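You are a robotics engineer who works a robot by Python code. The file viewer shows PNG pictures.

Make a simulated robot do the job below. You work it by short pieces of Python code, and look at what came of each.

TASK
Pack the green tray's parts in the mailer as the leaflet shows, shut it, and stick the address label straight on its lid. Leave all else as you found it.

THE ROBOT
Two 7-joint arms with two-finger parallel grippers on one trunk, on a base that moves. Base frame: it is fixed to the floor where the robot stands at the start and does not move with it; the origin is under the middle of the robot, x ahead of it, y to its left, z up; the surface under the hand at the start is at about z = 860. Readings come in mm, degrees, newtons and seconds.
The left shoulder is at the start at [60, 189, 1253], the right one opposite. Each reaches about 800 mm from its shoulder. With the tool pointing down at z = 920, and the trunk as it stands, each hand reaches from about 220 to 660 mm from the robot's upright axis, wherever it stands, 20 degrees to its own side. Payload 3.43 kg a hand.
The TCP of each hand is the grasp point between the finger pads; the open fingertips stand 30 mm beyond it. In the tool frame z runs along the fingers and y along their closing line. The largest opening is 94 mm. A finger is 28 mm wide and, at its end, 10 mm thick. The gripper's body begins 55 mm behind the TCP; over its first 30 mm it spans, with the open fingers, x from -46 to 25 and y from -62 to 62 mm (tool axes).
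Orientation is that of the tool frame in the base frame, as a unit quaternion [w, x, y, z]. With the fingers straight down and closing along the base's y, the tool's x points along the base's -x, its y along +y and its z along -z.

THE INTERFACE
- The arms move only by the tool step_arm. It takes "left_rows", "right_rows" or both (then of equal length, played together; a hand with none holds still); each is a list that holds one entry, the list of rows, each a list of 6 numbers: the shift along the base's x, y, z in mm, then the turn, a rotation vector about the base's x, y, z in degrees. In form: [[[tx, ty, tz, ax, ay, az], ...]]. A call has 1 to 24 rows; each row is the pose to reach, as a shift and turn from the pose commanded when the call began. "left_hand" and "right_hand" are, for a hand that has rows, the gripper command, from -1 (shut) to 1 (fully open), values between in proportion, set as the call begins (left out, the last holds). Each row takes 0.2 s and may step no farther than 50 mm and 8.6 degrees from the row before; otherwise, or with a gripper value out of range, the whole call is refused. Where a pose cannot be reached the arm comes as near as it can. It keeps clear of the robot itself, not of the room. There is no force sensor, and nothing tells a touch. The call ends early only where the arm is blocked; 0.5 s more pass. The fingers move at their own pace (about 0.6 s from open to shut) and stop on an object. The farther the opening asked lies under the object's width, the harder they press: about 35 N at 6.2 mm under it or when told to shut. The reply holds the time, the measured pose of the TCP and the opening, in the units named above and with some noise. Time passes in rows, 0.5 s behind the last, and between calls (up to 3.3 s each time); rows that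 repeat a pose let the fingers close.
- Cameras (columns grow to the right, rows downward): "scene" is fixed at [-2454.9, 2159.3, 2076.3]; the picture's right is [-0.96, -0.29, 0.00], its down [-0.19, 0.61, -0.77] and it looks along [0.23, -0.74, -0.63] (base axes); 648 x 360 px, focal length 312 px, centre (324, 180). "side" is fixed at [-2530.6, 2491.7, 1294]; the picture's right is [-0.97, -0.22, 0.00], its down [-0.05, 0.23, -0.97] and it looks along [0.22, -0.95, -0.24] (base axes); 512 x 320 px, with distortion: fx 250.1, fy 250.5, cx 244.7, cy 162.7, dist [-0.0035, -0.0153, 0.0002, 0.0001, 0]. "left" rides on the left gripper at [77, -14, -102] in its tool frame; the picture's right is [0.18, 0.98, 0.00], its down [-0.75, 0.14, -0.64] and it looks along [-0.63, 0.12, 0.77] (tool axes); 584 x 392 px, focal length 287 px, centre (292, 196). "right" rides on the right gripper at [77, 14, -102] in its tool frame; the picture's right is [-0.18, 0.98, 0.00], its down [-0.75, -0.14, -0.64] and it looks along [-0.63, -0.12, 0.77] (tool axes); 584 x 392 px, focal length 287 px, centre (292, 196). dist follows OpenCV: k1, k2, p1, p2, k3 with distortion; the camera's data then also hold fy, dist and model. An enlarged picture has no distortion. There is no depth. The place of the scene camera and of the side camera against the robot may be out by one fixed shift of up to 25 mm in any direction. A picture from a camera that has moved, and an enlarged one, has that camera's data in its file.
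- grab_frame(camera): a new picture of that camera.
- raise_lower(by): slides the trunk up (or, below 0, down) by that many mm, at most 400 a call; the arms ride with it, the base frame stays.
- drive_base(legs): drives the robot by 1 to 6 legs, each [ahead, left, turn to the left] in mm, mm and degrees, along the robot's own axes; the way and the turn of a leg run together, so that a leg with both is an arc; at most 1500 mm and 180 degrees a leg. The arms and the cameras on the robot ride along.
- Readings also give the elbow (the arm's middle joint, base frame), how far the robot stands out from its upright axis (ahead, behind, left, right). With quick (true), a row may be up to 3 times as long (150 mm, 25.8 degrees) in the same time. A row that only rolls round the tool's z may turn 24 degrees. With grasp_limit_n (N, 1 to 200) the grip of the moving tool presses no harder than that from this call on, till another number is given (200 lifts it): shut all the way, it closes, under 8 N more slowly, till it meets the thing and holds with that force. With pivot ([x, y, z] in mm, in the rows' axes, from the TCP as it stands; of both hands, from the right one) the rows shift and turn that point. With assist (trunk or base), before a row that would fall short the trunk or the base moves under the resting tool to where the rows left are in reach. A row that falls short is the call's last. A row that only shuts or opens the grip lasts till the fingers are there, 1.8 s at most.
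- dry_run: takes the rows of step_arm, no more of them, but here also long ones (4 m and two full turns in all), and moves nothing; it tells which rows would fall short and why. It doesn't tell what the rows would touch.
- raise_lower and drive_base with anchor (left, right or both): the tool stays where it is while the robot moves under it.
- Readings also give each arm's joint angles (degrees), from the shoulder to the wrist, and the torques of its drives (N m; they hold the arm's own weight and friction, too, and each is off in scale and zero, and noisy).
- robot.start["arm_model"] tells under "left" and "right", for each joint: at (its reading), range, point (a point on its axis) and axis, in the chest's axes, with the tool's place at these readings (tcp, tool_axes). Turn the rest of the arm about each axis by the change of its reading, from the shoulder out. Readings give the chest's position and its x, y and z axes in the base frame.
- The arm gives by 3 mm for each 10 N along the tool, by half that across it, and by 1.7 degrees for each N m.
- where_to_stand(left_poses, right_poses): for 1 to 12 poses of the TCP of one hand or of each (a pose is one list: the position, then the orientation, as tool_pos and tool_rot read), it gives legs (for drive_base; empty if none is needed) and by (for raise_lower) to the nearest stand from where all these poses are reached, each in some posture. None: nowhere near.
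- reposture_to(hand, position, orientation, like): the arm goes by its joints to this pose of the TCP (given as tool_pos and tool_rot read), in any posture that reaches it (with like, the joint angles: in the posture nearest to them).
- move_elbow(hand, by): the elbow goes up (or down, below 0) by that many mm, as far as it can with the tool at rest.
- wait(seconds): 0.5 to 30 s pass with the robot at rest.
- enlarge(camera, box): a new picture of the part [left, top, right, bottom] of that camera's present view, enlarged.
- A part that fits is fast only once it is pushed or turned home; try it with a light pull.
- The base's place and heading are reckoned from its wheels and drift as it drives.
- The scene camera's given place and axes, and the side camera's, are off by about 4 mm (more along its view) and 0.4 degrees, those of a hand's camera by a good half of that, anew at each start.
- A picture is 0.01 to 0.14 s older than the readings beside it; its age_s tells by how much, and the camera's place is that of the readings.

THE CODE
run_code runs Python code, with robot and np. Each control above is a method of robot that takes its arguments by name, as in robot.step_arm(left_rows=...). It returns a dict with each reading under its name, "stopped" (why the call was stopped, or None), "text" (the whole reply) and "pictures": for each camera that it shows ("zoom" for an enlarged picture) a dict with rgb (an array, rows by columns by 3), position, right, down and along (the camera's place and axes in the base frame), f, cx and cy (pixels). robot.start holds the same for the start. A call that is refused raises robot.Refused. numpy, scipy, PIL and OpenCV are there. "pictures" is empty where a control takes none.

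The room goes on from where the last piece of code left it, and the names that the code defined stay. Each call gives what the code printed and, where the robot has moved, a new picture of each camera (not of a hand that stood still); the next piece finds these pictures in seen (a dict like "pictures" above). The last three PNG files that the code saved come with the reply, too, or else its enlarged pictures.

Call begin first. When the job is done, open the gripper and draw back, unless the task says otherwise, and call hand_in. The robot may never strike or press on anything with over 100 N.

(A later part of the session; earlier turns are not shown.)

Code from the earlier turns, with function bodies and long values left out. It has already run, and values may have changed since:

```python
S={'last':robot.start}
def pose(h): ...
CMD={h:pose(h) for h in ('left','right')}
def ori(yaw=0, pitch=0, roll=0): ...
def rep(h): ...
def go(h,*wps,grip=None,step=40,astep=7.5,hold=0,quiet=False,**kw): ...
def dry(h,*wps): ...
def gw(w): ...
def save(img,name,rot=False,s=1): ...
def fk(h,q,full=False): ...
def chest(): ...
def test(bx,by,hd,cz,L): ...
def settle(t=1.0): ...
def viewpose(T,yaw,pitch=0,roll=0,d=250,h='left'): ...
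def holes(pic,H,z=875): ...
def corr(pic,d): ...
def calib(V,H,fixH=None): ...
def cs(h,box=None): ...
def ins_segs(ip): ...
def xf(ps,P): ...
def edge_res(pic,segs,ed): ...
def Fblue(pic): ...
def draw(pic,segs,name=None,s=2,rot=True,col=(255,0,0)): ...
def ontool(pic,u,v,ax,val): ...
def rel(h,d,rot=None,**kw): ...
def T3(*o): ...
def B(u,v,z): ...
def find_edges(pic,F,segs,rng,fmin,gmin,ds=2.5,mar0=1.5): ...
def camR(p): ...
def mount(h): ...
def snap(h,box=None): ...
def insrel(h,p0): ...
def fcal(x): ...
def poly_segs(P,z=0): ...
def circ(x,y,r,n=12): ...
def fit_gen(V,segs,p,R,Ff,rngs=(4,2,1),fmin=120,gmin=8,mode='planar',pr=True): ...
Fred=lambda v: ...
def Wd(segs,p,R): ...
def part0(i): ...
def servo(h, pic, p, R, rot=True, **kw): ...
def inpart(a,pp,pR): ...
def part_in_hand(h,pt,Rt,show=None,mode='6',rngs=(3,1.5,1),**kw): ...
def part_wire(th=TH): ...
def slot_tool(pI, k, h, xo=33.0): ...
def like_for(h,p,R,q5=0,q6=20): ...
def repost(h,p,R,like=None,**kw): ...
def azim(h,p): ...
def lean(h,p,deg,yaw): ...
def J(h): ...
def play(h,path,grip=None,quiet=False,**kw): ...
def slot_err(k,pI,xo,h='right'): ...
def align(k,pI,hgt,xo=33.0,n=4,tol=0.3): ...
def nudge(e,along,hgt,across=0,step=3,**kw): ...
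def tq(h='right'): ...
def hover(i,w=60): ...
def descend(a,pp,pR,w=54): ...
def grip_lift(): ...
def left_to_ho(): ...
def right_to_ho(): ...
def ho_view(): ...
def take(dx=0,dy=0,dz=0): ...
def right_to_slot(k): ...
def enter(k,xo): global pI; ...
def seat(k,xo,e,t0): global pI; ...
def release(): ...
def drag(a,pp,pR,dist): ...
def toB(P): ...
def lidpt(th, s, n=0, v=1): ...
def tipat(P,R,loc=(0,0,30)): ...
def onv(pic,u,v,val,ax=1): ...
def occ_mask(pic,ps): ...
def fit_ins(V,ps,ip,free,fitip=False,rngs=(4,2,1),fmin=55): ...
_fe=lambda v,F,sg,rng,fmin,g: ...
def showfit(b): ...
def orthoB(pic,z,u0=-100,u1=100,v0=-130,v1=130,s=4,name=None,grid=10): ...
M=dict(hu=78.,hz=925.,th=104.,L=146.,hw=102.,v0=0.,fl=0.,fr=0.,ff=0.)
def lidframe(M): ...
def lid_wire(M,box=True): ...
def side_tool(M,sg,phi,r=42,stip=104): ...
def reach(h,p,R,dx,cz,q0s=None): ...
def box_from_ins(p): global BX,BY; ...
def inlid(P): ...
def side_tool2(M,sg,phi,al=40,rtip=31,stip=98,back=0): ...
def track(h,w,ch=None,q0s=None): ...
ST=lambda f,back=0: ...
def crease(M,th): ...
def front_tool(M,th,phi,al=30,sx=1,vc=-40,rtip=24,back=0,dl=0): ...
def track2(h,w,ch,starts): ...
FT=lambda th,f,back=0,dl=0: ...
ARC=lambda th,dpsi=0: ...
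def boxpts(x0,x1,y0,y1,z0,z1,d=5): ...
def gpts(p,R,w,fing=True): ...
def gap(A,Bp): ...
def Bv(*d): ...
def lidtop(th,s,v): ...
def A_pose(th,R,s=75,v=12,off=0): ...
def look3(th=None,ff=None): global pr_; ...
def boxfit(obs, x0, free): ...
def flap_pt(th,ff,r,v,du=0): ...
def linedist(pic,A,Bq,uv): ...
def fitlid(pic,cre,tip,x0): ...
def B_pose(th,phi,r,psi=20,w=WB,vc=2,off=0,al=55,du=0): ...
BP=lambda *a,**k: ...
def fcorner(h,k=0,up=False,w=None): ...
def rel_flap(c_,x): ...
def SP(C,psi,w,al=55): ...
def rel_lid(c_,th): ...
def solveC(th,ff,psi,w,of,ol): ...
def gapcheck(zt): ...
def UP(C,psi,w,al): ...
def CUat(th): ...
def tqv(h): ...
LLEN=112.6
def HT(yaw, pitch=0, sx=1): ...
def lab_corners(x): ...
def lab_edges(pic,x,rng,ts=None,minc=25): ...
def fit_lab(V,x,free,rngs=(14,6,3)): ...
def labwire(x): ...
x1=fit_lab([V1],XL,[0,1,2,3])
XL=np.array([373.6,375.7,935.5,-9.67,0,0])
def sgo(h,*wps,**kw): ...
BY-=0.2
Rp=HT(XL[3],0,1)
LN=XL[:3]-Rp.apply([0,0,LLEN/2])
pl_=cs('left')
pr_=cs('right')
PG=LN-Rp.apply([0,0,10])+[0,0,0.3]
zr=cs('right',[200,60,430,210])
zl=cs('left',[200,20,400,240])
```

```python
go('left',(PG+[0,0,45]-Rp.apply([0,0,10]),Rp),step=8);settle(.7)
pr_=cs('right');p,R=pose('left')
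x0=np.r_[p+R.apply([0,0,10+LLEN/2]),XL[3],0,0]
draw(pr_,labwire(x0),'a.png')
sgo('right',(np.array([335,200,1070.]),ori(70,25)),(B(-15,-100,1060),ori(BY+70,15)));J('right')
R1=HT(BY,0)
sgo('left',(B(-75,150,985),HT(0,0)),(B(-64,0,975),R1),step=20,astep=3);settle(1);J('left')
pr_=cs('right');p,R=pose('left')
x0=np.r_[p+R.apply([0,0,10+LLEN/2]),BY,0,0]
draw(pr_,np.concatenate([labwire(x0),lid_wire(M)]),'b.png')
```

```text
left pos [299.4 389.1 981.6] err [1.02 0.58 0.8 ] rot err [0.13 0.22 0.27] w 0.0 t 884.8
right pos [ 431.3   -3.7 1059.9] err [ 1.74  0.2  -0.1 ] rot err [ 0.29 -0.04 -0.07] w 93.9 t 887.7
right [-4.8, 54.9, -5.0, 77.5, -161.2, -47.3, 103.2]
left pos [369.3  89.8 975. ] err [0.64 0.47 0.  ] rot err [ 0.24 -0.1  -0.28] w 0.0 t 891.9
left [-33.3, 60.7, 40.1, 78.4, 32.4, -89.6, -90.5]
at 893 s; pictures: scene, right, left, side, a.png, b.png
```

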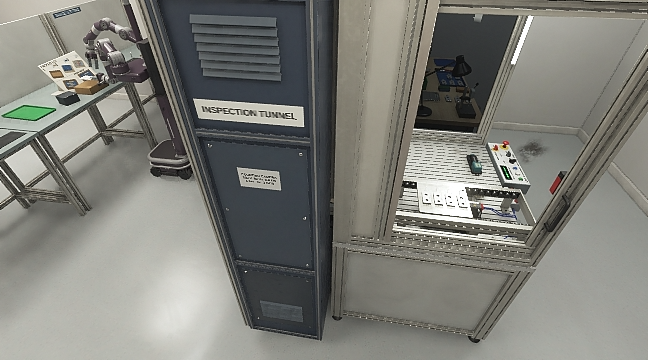

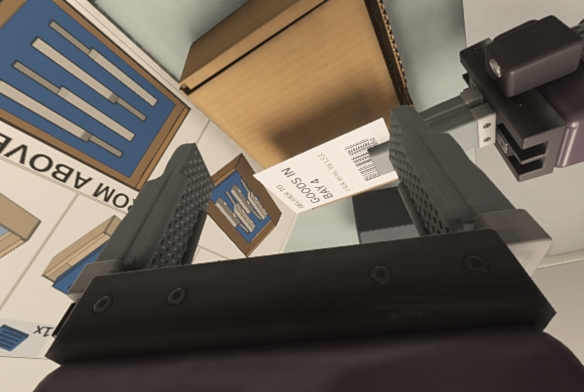

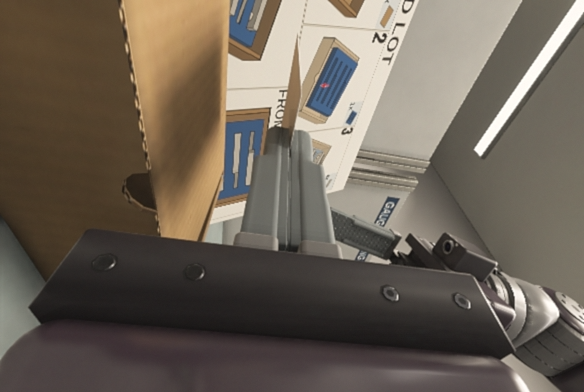

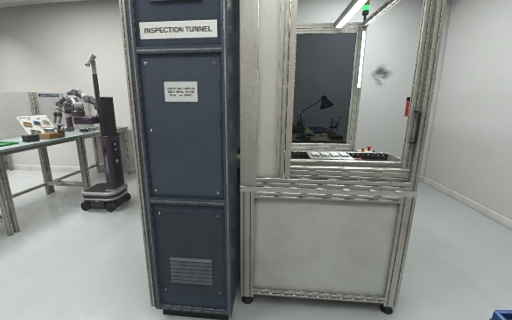

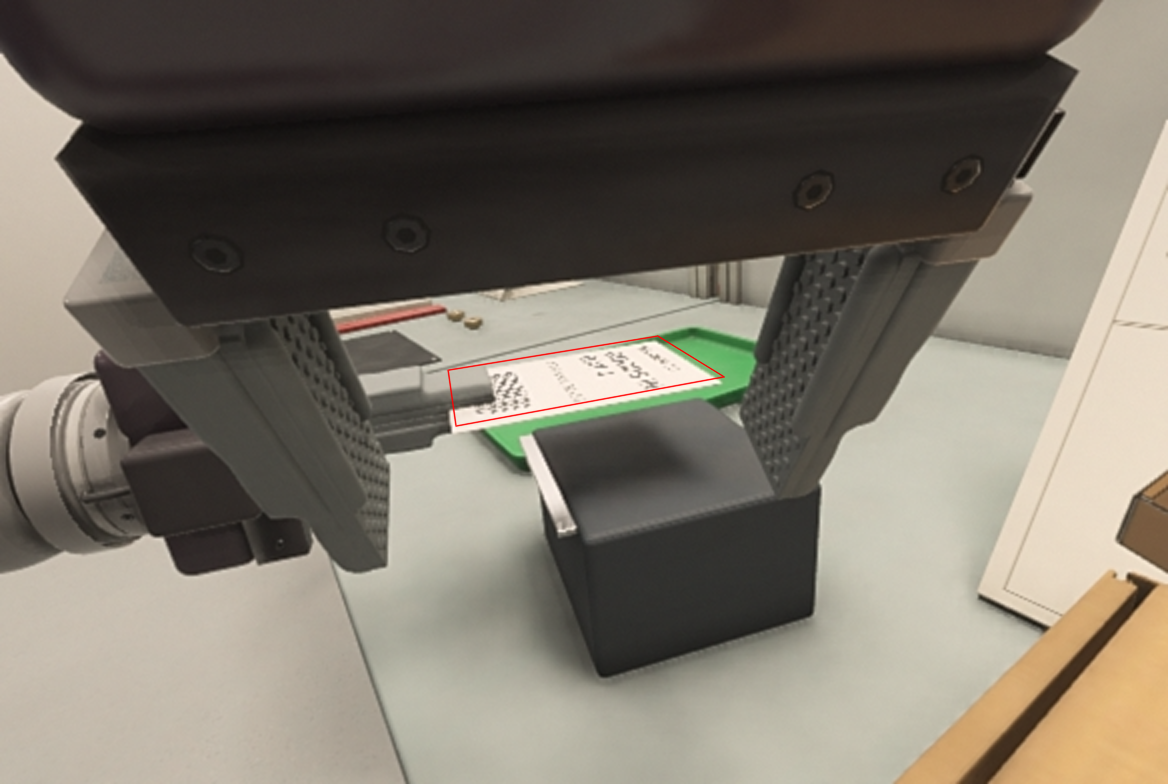

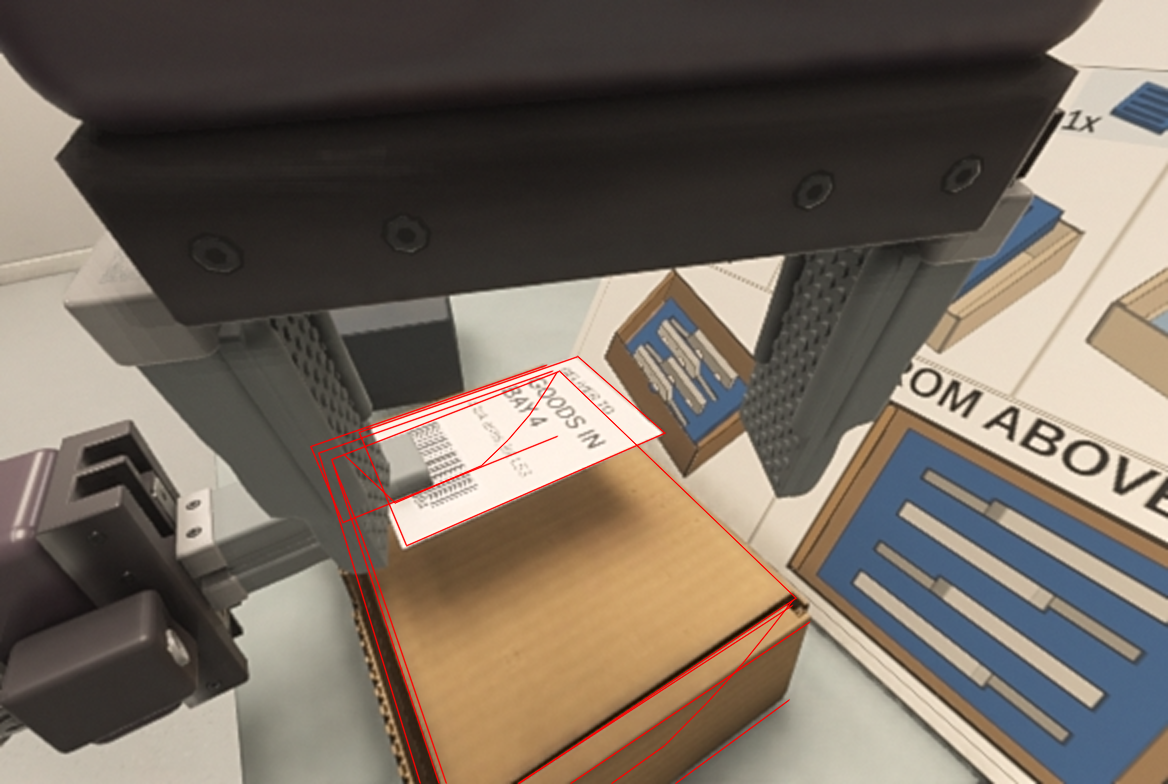

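```python
def LAY(h,pit=7.5,uf=59.5,dyaw=0,v=0):
    R=HT(BY+dyaw,pit);return B(uf,v,925.5+h)-R.apply([0,0,10+LLEN]),R
sgo('left',LAY(20),LAY(9),step=8,astep=3)
sgo('right',(B(-5,-65,1075),ori(BY+78,3)));settle(1);J('right')
pr_=cs('right');p,R=pose('left');print(toB(p),toB(pr_['position']))
x0=np.r_[p+R.apply([0,0,10+LLEN/2]),BY,7.5,0]
zr=cs('right',[170,60,430,240])
x1=fit_lab([zr],x0,[0,1,2,3,4,5]);print(toB(x1[:3]),toB(x0[:3]),BY)
x1=fit_lab([zr],x0,[0,1,3]);print(toB(x1[:3]))
draw(zr,labwire(x1),'a.png')
orthoB(pr_,924,name='b.png')
zl=cs('left',[160,0,400,200]);draw(zl,np.concatenate([labwire(x0),lid_wire(M)[:4]]),'c.png')
```

```text
left pos [369.9  89.5 951.1] err [-0.69 -0.07  0.6 ] rot err [ 0.11 -0.03 -0.16] w 0.0 t 894.3
right hand would fall short: row 1 (row 1: joint 3, 5 at its end (1 is at the shoulder); short by 31.0 mm and 12.0 degrees; the last pose is in reach with the trunk moved by 100.0 mm; with assist the robot looks for a place from which the rows are in reach)
Traceback (most recent call last):
  File "code194", line 5, in <module>
    sgo('right',(B(-5,-65,1075),ori(BY+78,3)));settle(1);J('right')
    ~~~^^^^^^^^^^^^^^^^^^^^^^^^^^^^^^^^^^^^^^^
  File "code188", line 6, in sgo
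    if 'every row is in reach' not in r['text']: print(r['text']);raise RuntimeError('dry run failed')
                                                                  ^^^^^^^^^^^^^^^^^^^^^^^^^^^^^^^^^^^^
RuntimeError: dry run failed
at 894 s; pictures: scene, left, side
```

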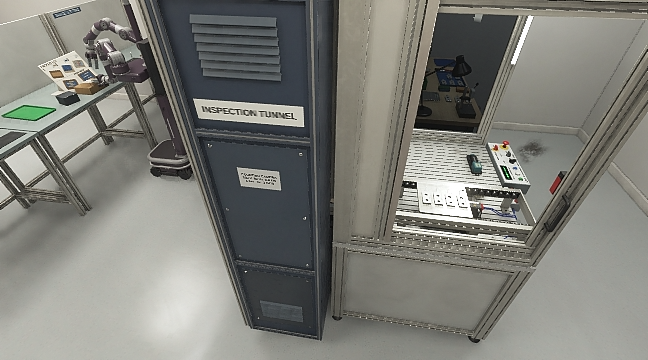

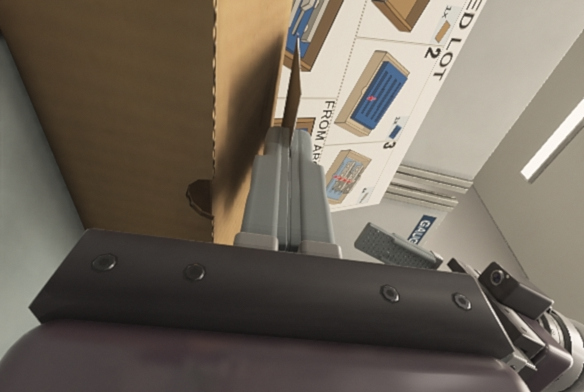

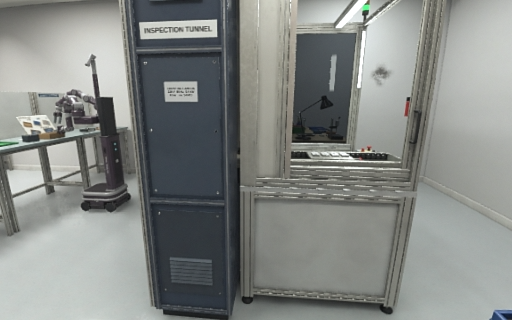

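```python
sgo('right',(B(-35,-90,1050),ori(BY+66,15)));settle(1);J('right')
pr_=cs('right');p,R=pose('left');print(toB(p),toB(pr_['position']))
x0=np.r_[p+R.apply([0,0,10+LLEN/2]),BY,7.5,0]
zr=cs('right',[170,60,430,240])
x1=fit_lab([zr],x0,[0,1,2,3,4,5]);print(toB(x1[:3]),toB(x0[:3]),BY)
x1=fit_lab([zr],x0,[0,1,3]);print(toB(x1[:3]))
draw(zr,labwire(x1),'a.png')
orthoB(pr_,924,name='b.png')
zl=cs('left',[160,0,400,200]);draw(zl,np.concatenate([labwire(x0),lid_wire(M)[:4]]),'c.png')
for yw,pt in[(60,35),(45,35),(30,35),(75,35),(45,45)]:
    print(yw,pt);dry('right',(B(30,-30,1000),ori(BY+yw,pt)),(B(45,-10,955),ori(BY+yw,pt)))
```

```text
right pos [ 408.6    3.3 1049.9] err [ 0.12 -0.27 -0.1 ] rot err [ 0.2  -0.02  0.05] w 93.9 t 895.5
right [-6.5, 51.4, -2.5, 84.3, -159.8, -40.7, 106.3]
[-62.86  -0.08 951.3 ] [ -85.13 -174.05 1123.85]
lab [435.65  95.81 942.83   7.26   7.59  -0.01] [[24, 24, 11, 24]] med 0.04
[  3.28  -1.79 942.83] [  2.88  -0.38 942.68] 7.047983518930609
lab [435.68  95.95 942.68   7.21   7.5    0.  ] [[24, 24, 11, 24]] med 0.05
[  3.33  -1.66 942.68]
60 35
every row is in reach
45 35
every row is in reach
30 35
every row is in reach
75 35
every row is in reach
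45 45
every row is in reach
at 897 s; pictures: scene, right, side, a.png, b.png, c.png
```

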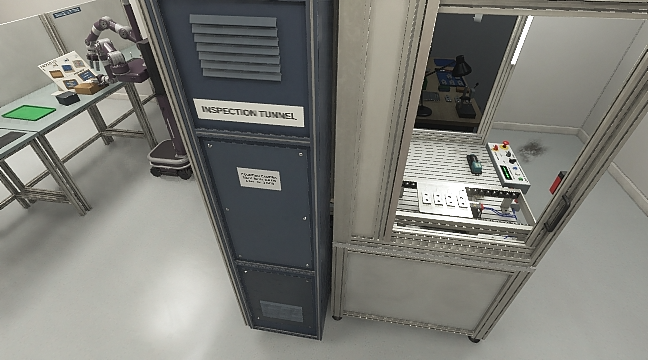

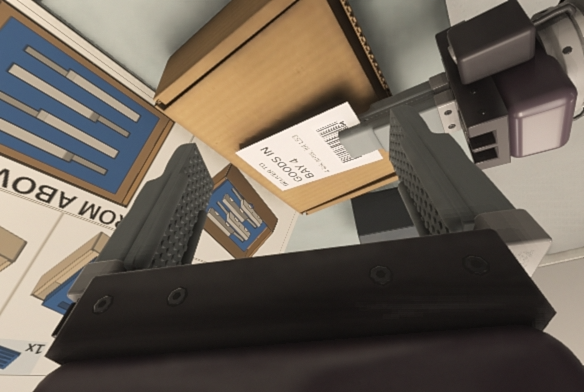

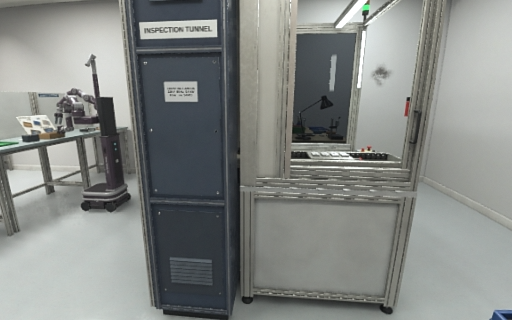

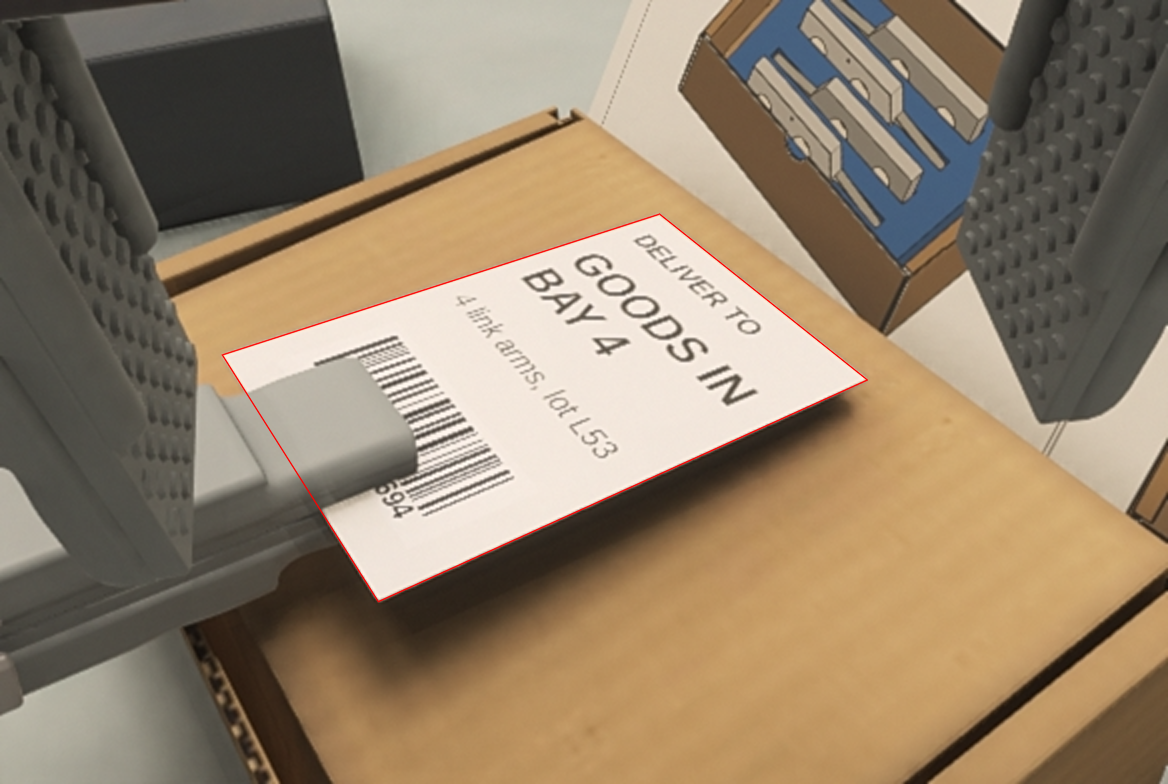

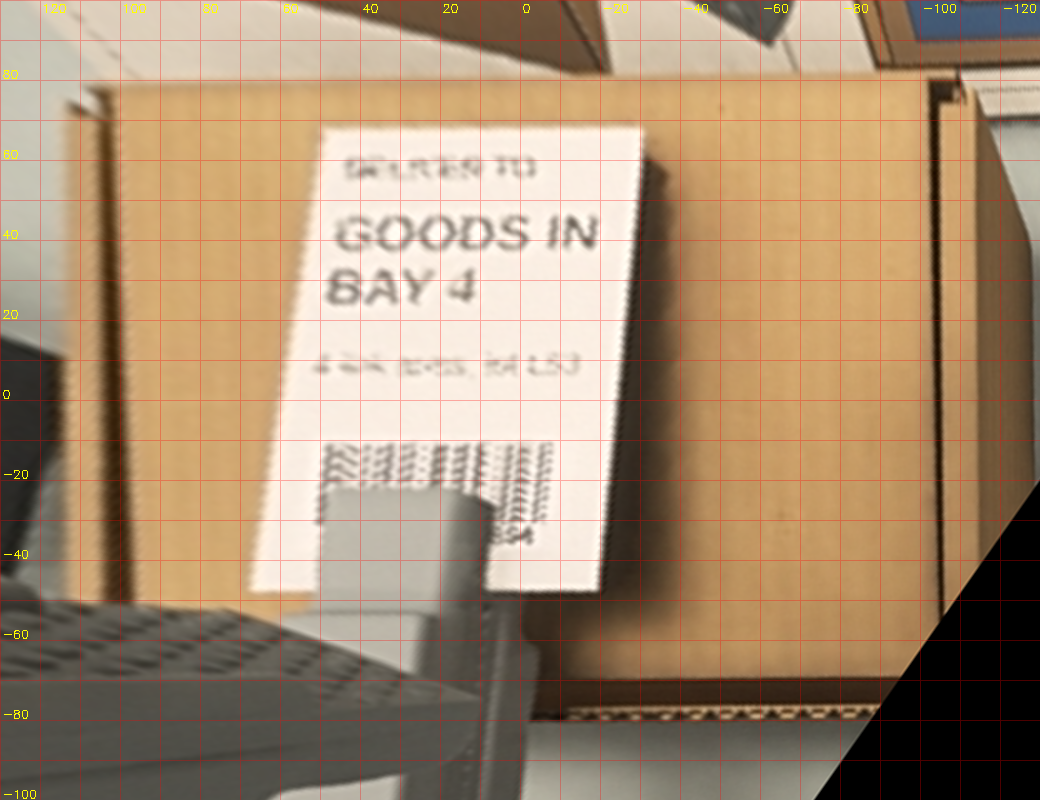

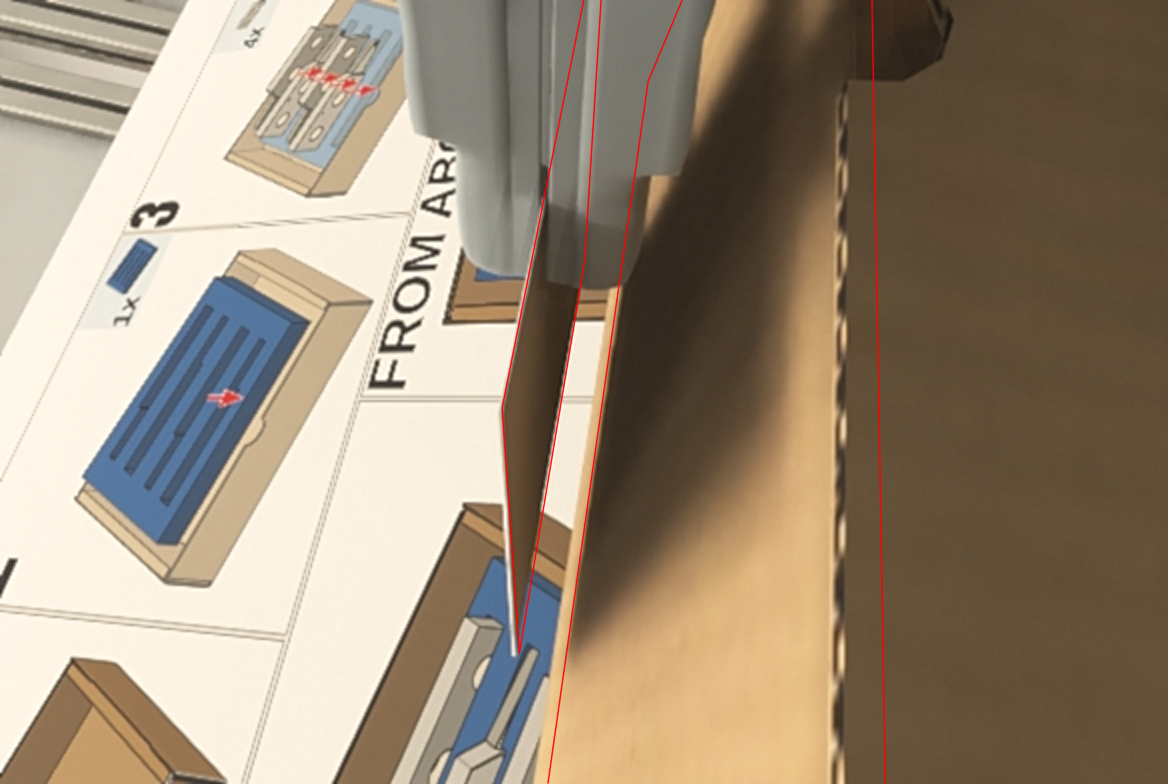

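```python
def lookL(n1='a.png',n2='b.png'):
    global zr,zl
    zr=cs('right',[190,70,410,220]);save(zr,n1,True,2)
    zl=cs('left',[215,10,365,140]);save(zl,n2,True,2)
    p,R=pose('left');print('far edge',toB(p+R.apply([0,0,10+LLEN])))
go('left',LAY(2.5,v=1),step=2);settle(.8)
lookL()
```

```text
left pos [371.5  91.1 944.2] err [1.03 0.53 0.2 ] rot err [-0.01 -0.03 -0.27] w 0.0 t 897.7
far edge [ 60.5    0.84 928.26]
at 899 s; pictures: scene, left, side, a.png, b.png
```

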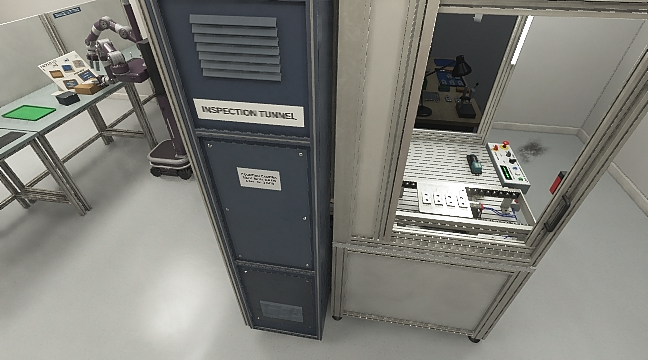

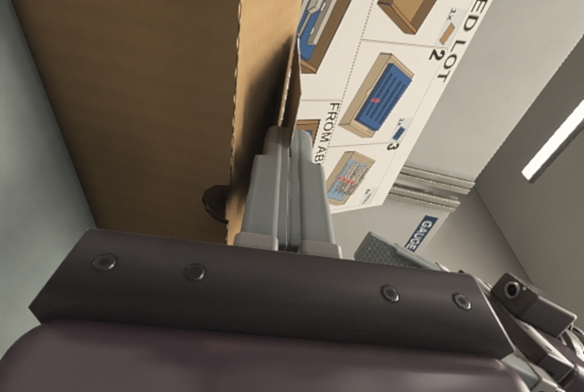

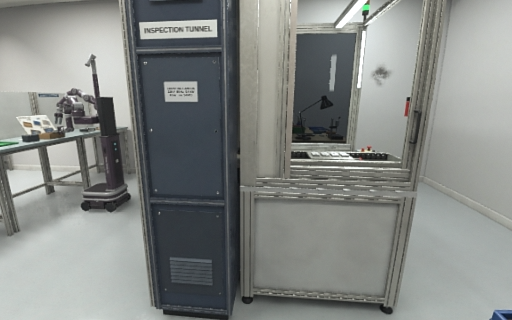

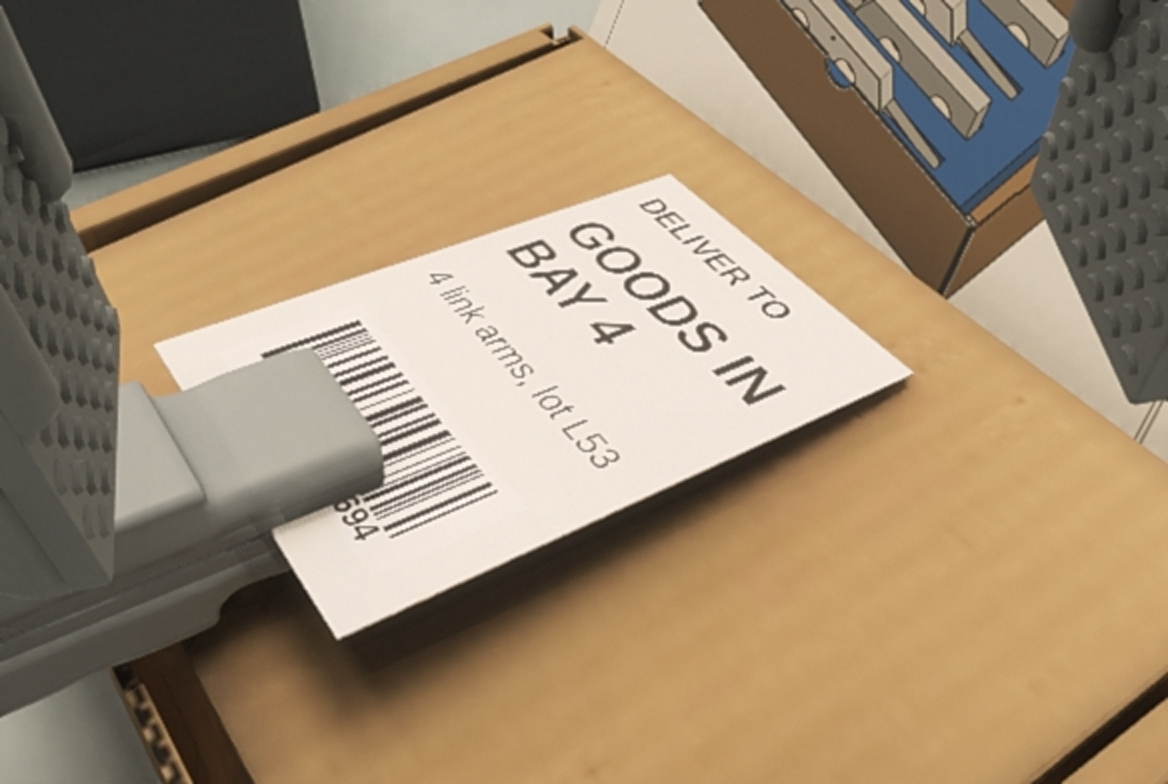

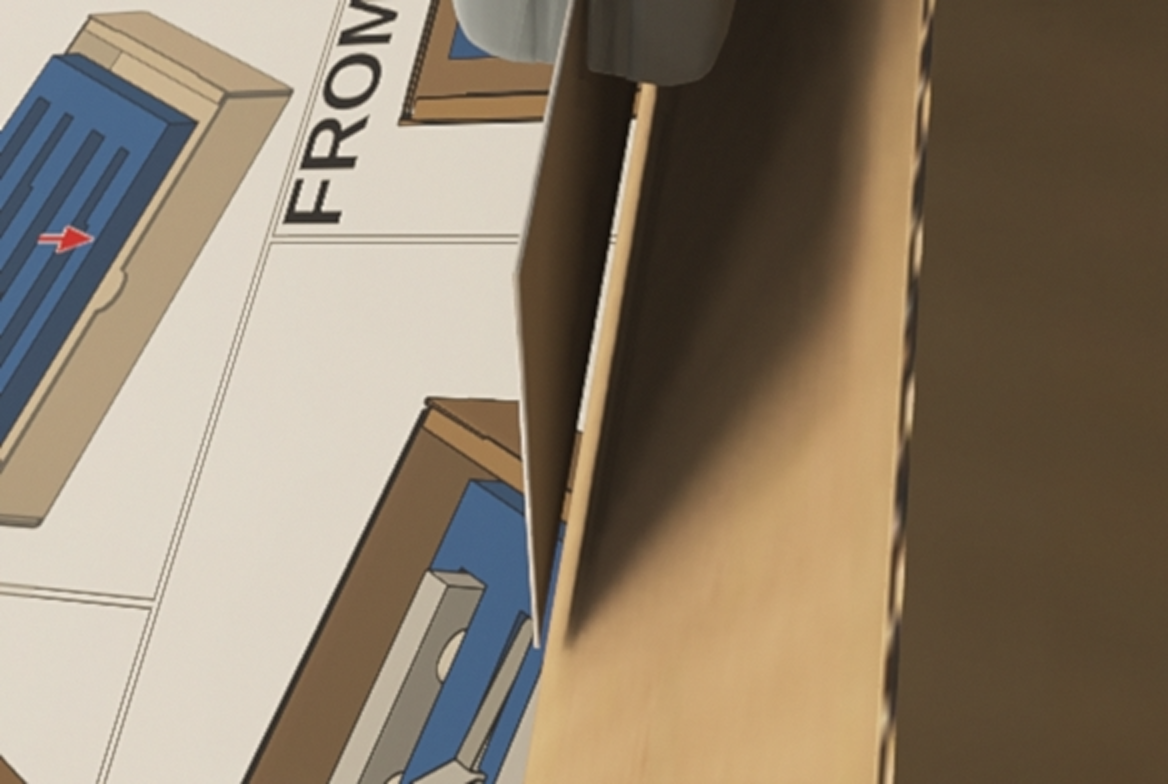

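```python
RP=ori(BY+72,35)
def PRESS(u,v,z,R=None):
    R=RP if R is None else R
    return B(u,v,z)-R.apply([13,0,29]),R
print(gap(gpts(*CMD['left'],0),gpts(*PRESS(46,0,929),0)))
sgo('right',PRESS(30,-25,1010),PRESS(46,0,960),grip=-1,step=25)
go('right',PRESS(46,0,936),step=8)
go('left',LAY(-0.2,v=1),step=1.5);settle(.8)
zr=cs('right');save(zr,'a.png',True,2)
zl=cs('left',[215,10,365,140]);save(zl,'b.png',True,2)
p,R=pose('right');print(toB(p+R.apply([13,0,29])));J('right')
```

```text
50.3
right pos [478.2  96.7 991. ] err [ 1.51 -0.26 -0.21] rot err [0.24 0.16 0.12] w 0.1 t 900.4
right pos [477.5  96.3 967.5] err [ 0.81 -0.66  0.29] rot err [ 0.16  0.14 -0.06] w 0.1 t 901.3
left pos [370.2  90.2 942.2] err [-0.27 -0.37  0.9 ] rot err [ 0.   -0.03 -0.04] w 0.0 t 902.1
[ 46.71  -0.61 936.49]
right [-7.9, 78.3, -4.4, 53.6, -133.6, -45.4, 85.0]
at 903 s; pictures: scene, right, side, a.png, b.png
```

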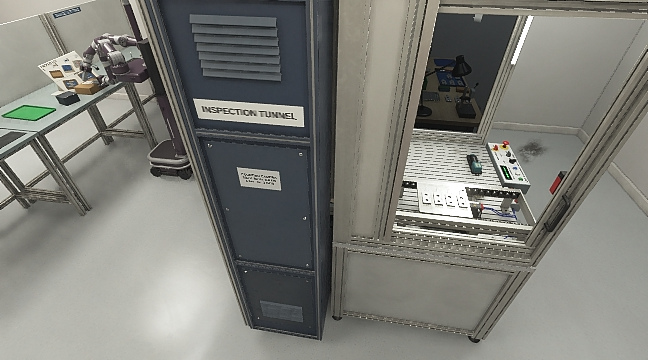

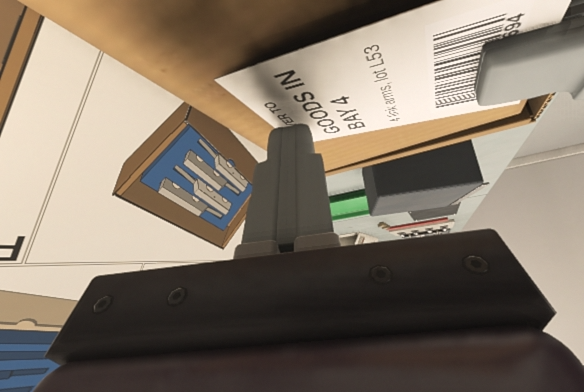

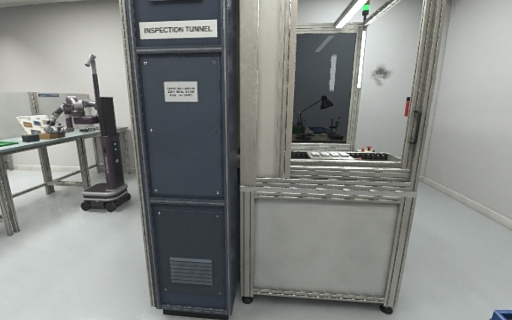

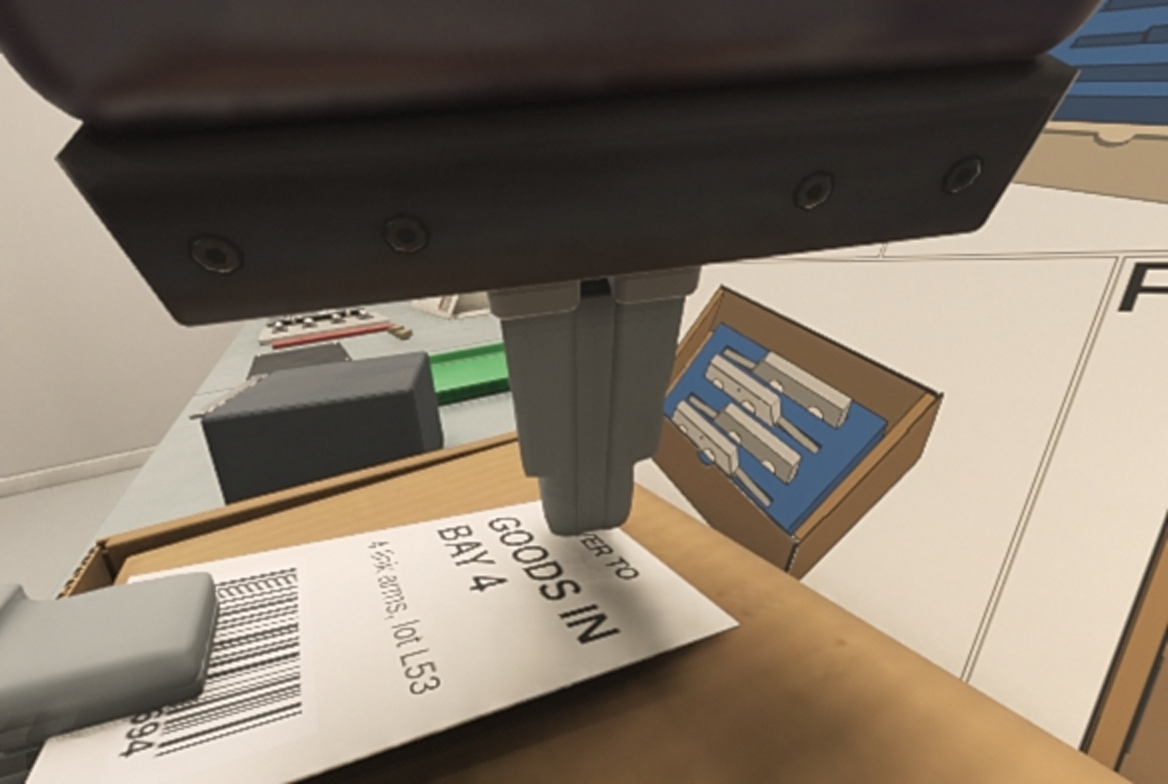

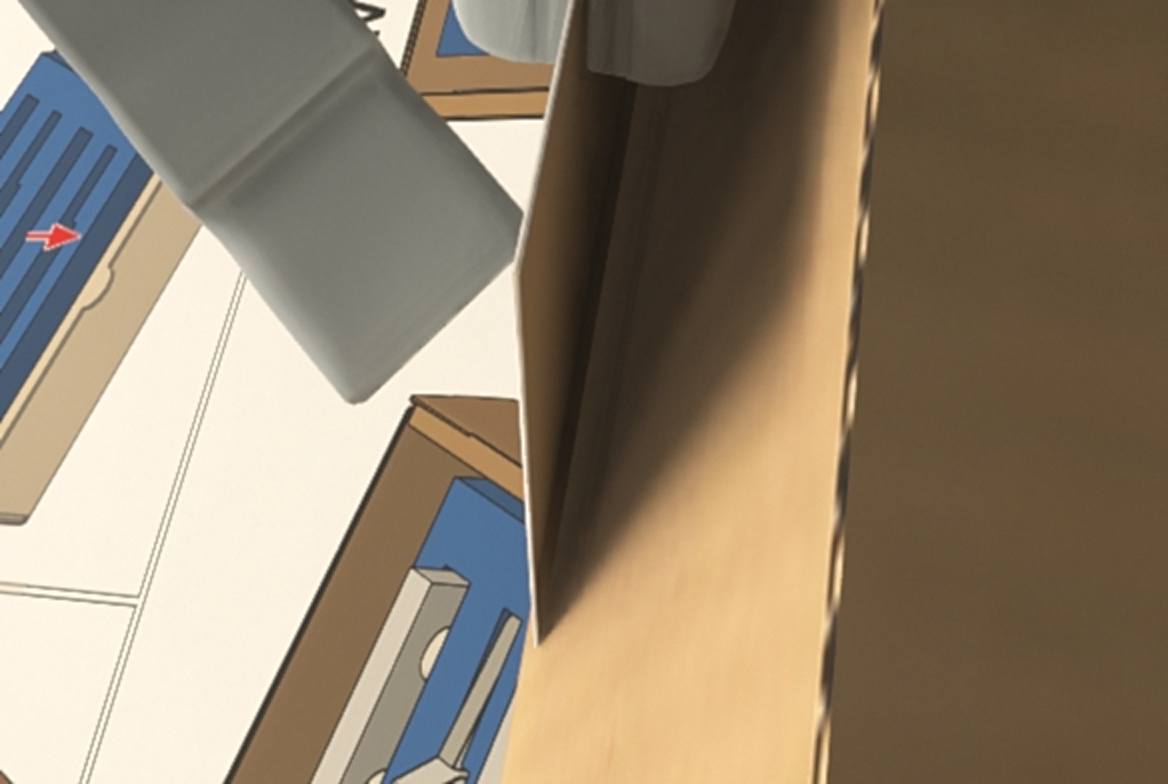

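```python
def labpose(pic,x0,free=[0,1,3]): 
    x=fit_lab([pic],x0,free,rngs=(8,4,2));print('   inbox',toB(x[:3]),'dyaw',round(x[3]-BY,2));return x
p,R=pose('left');xa=np.r_[p+R.apply([0,0,10+LLEN/2]),BY,7.5,0]
a0=cs('right');xa=labpose(a0,xa)
rel('left',[0,0,1.5],grip=gw(7),hold=4);settle(.5)
a1=cs('right');save(a1,'a.png',True,2);xb=labpose(a1,xa,[0,1,2,3,4])
p,R=CMD['left']
go('left',(p-R.apply([0,0,3]),R),step=1.5);settle(.5)
a2=cs('right');save(a2,'b.png',True,2);xc=labpose(a2,xb,[0,1,2,3,4])
zl=cs('left',[215,10,365,160]);save(zl,'c.png',True,2)
```

```text
lab [434.95  96.25 933.71   7.58   7.5    0.  ] [[16, 0, 0, 22]] med 0.05
   inbox [  2.64  -1.28 933.71] dyaw 0.53
left pos [368.7  90.8 943. ] err [-1.77  0.23  0.2 ] rot err [ 0.11 -0.03 -0.16] w 5.9 t 904.0
lab [435.08  98.92 931.63   7.35   6.52   0.  ] [[16, 3, 2, 19]] med 0.06
   inbox [  3.1    1.37 931.63] dyaw 0.3
left pos [367.3  90.1 943.9] err [-0.22 -0.1   0.71] rot err [ 0.04  0.02 -0.33] w 5.9 t 905.2
lab [434.08  98.67 931.78   7.67   6.81   0.  ] [[16, 2, 1, 21]] med 0.05
   inbox [  2.08   1.24 931.78] dyaw 0.62
at 906 s; pictures: scene, left, side, a.png, b.png, c.png
```

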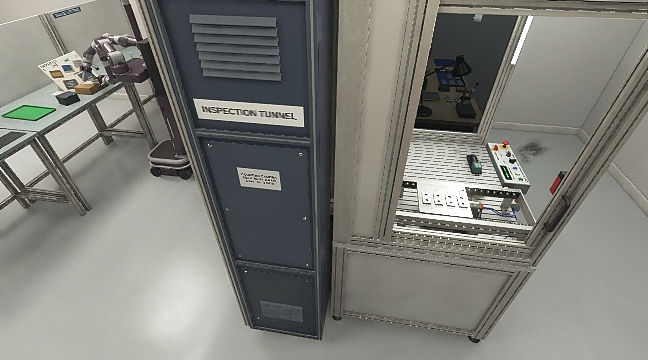

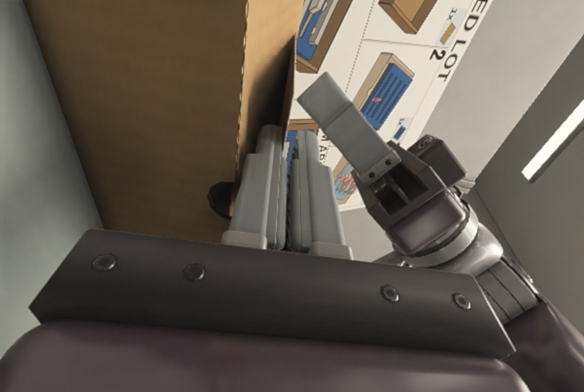

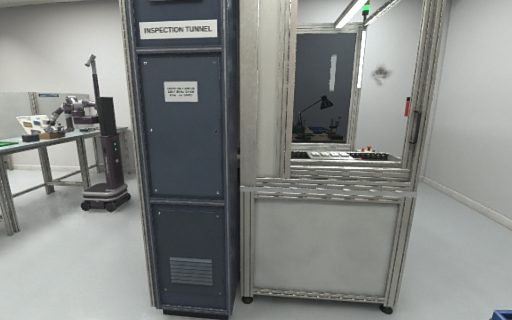

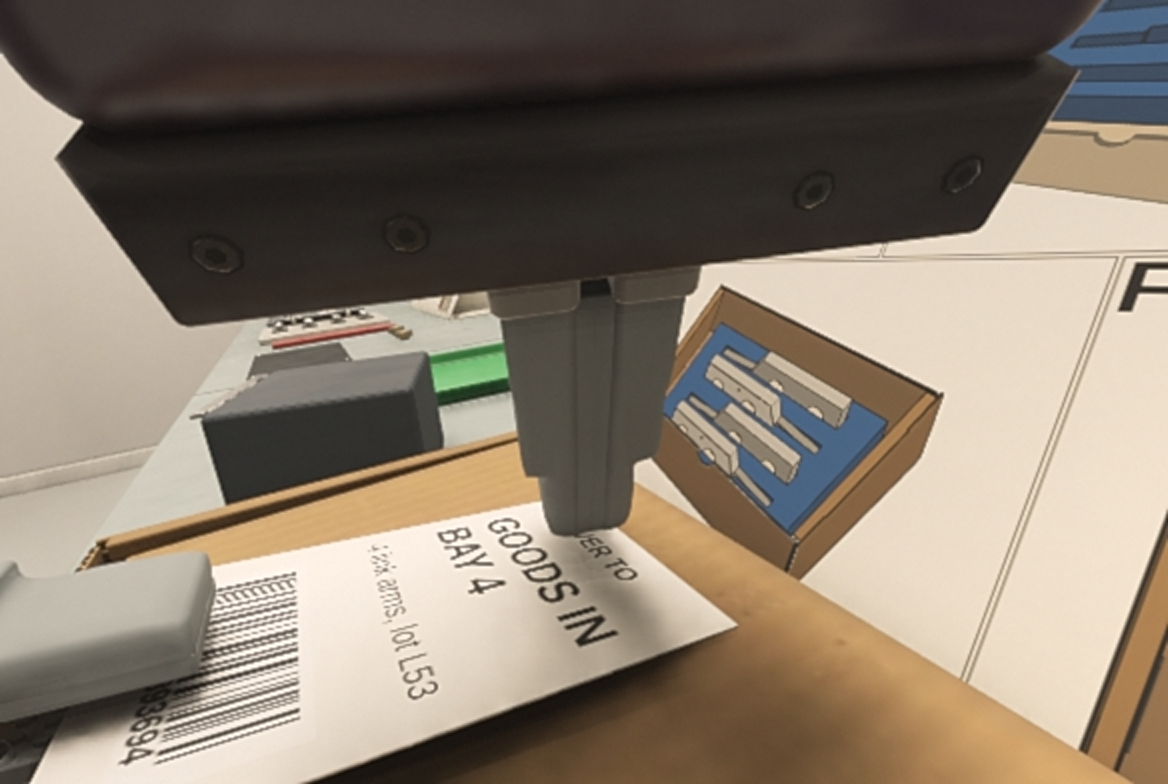

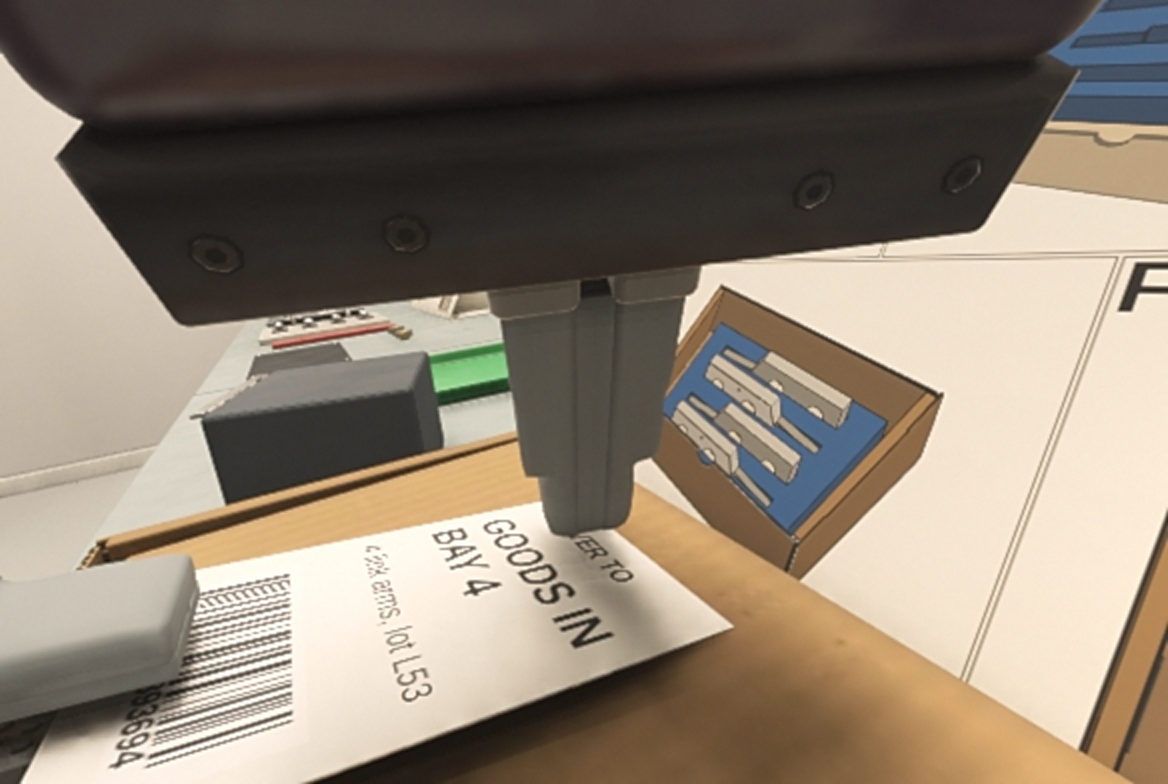

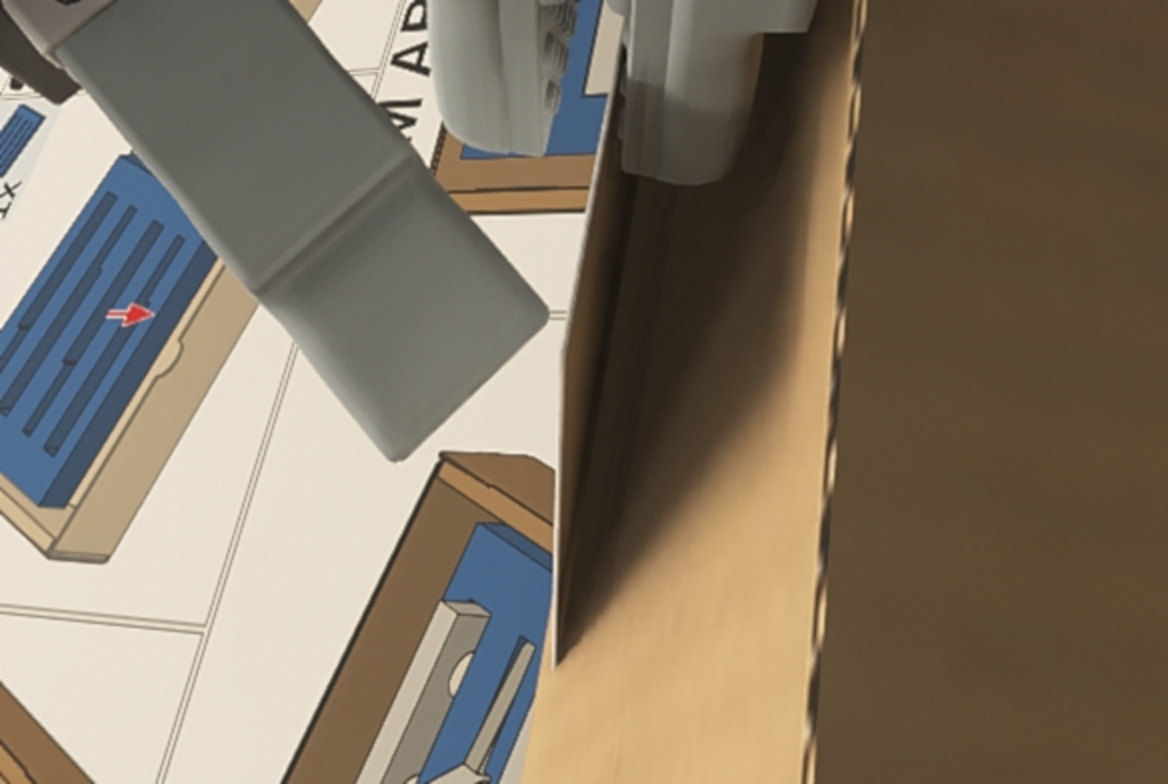

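```python
def tq_avg(h,n=3):
    T=[]
    for i in range(n): settle(.5);T.append(tqv(h))
    return np.mean(T,0)
def jac_z(h):
    q=np.array(S['last'][h+'_joint angles']);c,Rc=chest();out=[]
    def tip(q): P,Rr=fk(h,q);return Rc@(P+Rr@np.array([13,0,29]))
    for i in range(7):
        d=np.zeros(7);d[i]=.1;out.append((tip(q+d)-tip(q-d))[2]/np.radians(.2)/1000)
    return np.array(out)
go('right',PRESS(46,0,933),step=2,quiet=True);T0=tq_avg('right');Jz=jac_z('right');print(Jz,T0)
Wt=np.array([0,1/.4,1/.25,1/.15,1/.1,1/.08,0])
def fz(h,T0,n=2):
    d=tq_avg(h,n)-T0;return -float((d*Jz*Wt**2).sum()/((Jz*Wt)**2).sum()),d
for z in(931.5,930.6,929.8,929.0,928.2,927.4):
    go('right',PRESS(46,0,z),step=2,quiet=True);F,d=fz('right',T0)
    p,R=pose('right');print(z,round(F,1),d,toB(p+R.apply([13,0,29])))
    if abs(F)>1.8: break
a2=cs('right');save(a2,'b.png',True,2)
zl=cs('left',[215,10,365,160]);save(zl,'c.png',True,2)
```

```text
[-0.   -0.61 -0.45 -0.29  0.09 -0.01  0.  ] [ -0.05 -18.74 -10.46  -5.55   0.49  -0.03   0.03]
931.5 -0.0 [ 0.07  0.04 -0.07  0.03  0.   -0.01  0.  ] [ 47.68  -0.93 931.09]
930.6 -0.3 [-0.08  0.08 -0.14 -0.15 -0.01 -0.01  0.03] [ 47.68  -0.93 931.09]
929.8 -0.4 [-0.05 -0.12 -0.33 -0.04  0.05  0.01  0.  ] [ 46.75  -1.12 930.59]
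929.0 0.0 [-0.18  0.02 -0.01  0.01 -0.01 -0.01  0.01] [ 46.51   0.22 929.19]
928.2 -0.1 [-0.17  0.34  0.   -0.15 -0.01 -0.02  0.04] [ 46.11  -0.64 929.29]
927.4 1.7 [ 0.58  1.52  0.74  0.3  -0.27  0.17 -0.01] [ 46.33  -0.92 929.  ]
at 917 s; pictures: scene, right, side, b.png, c.png
```

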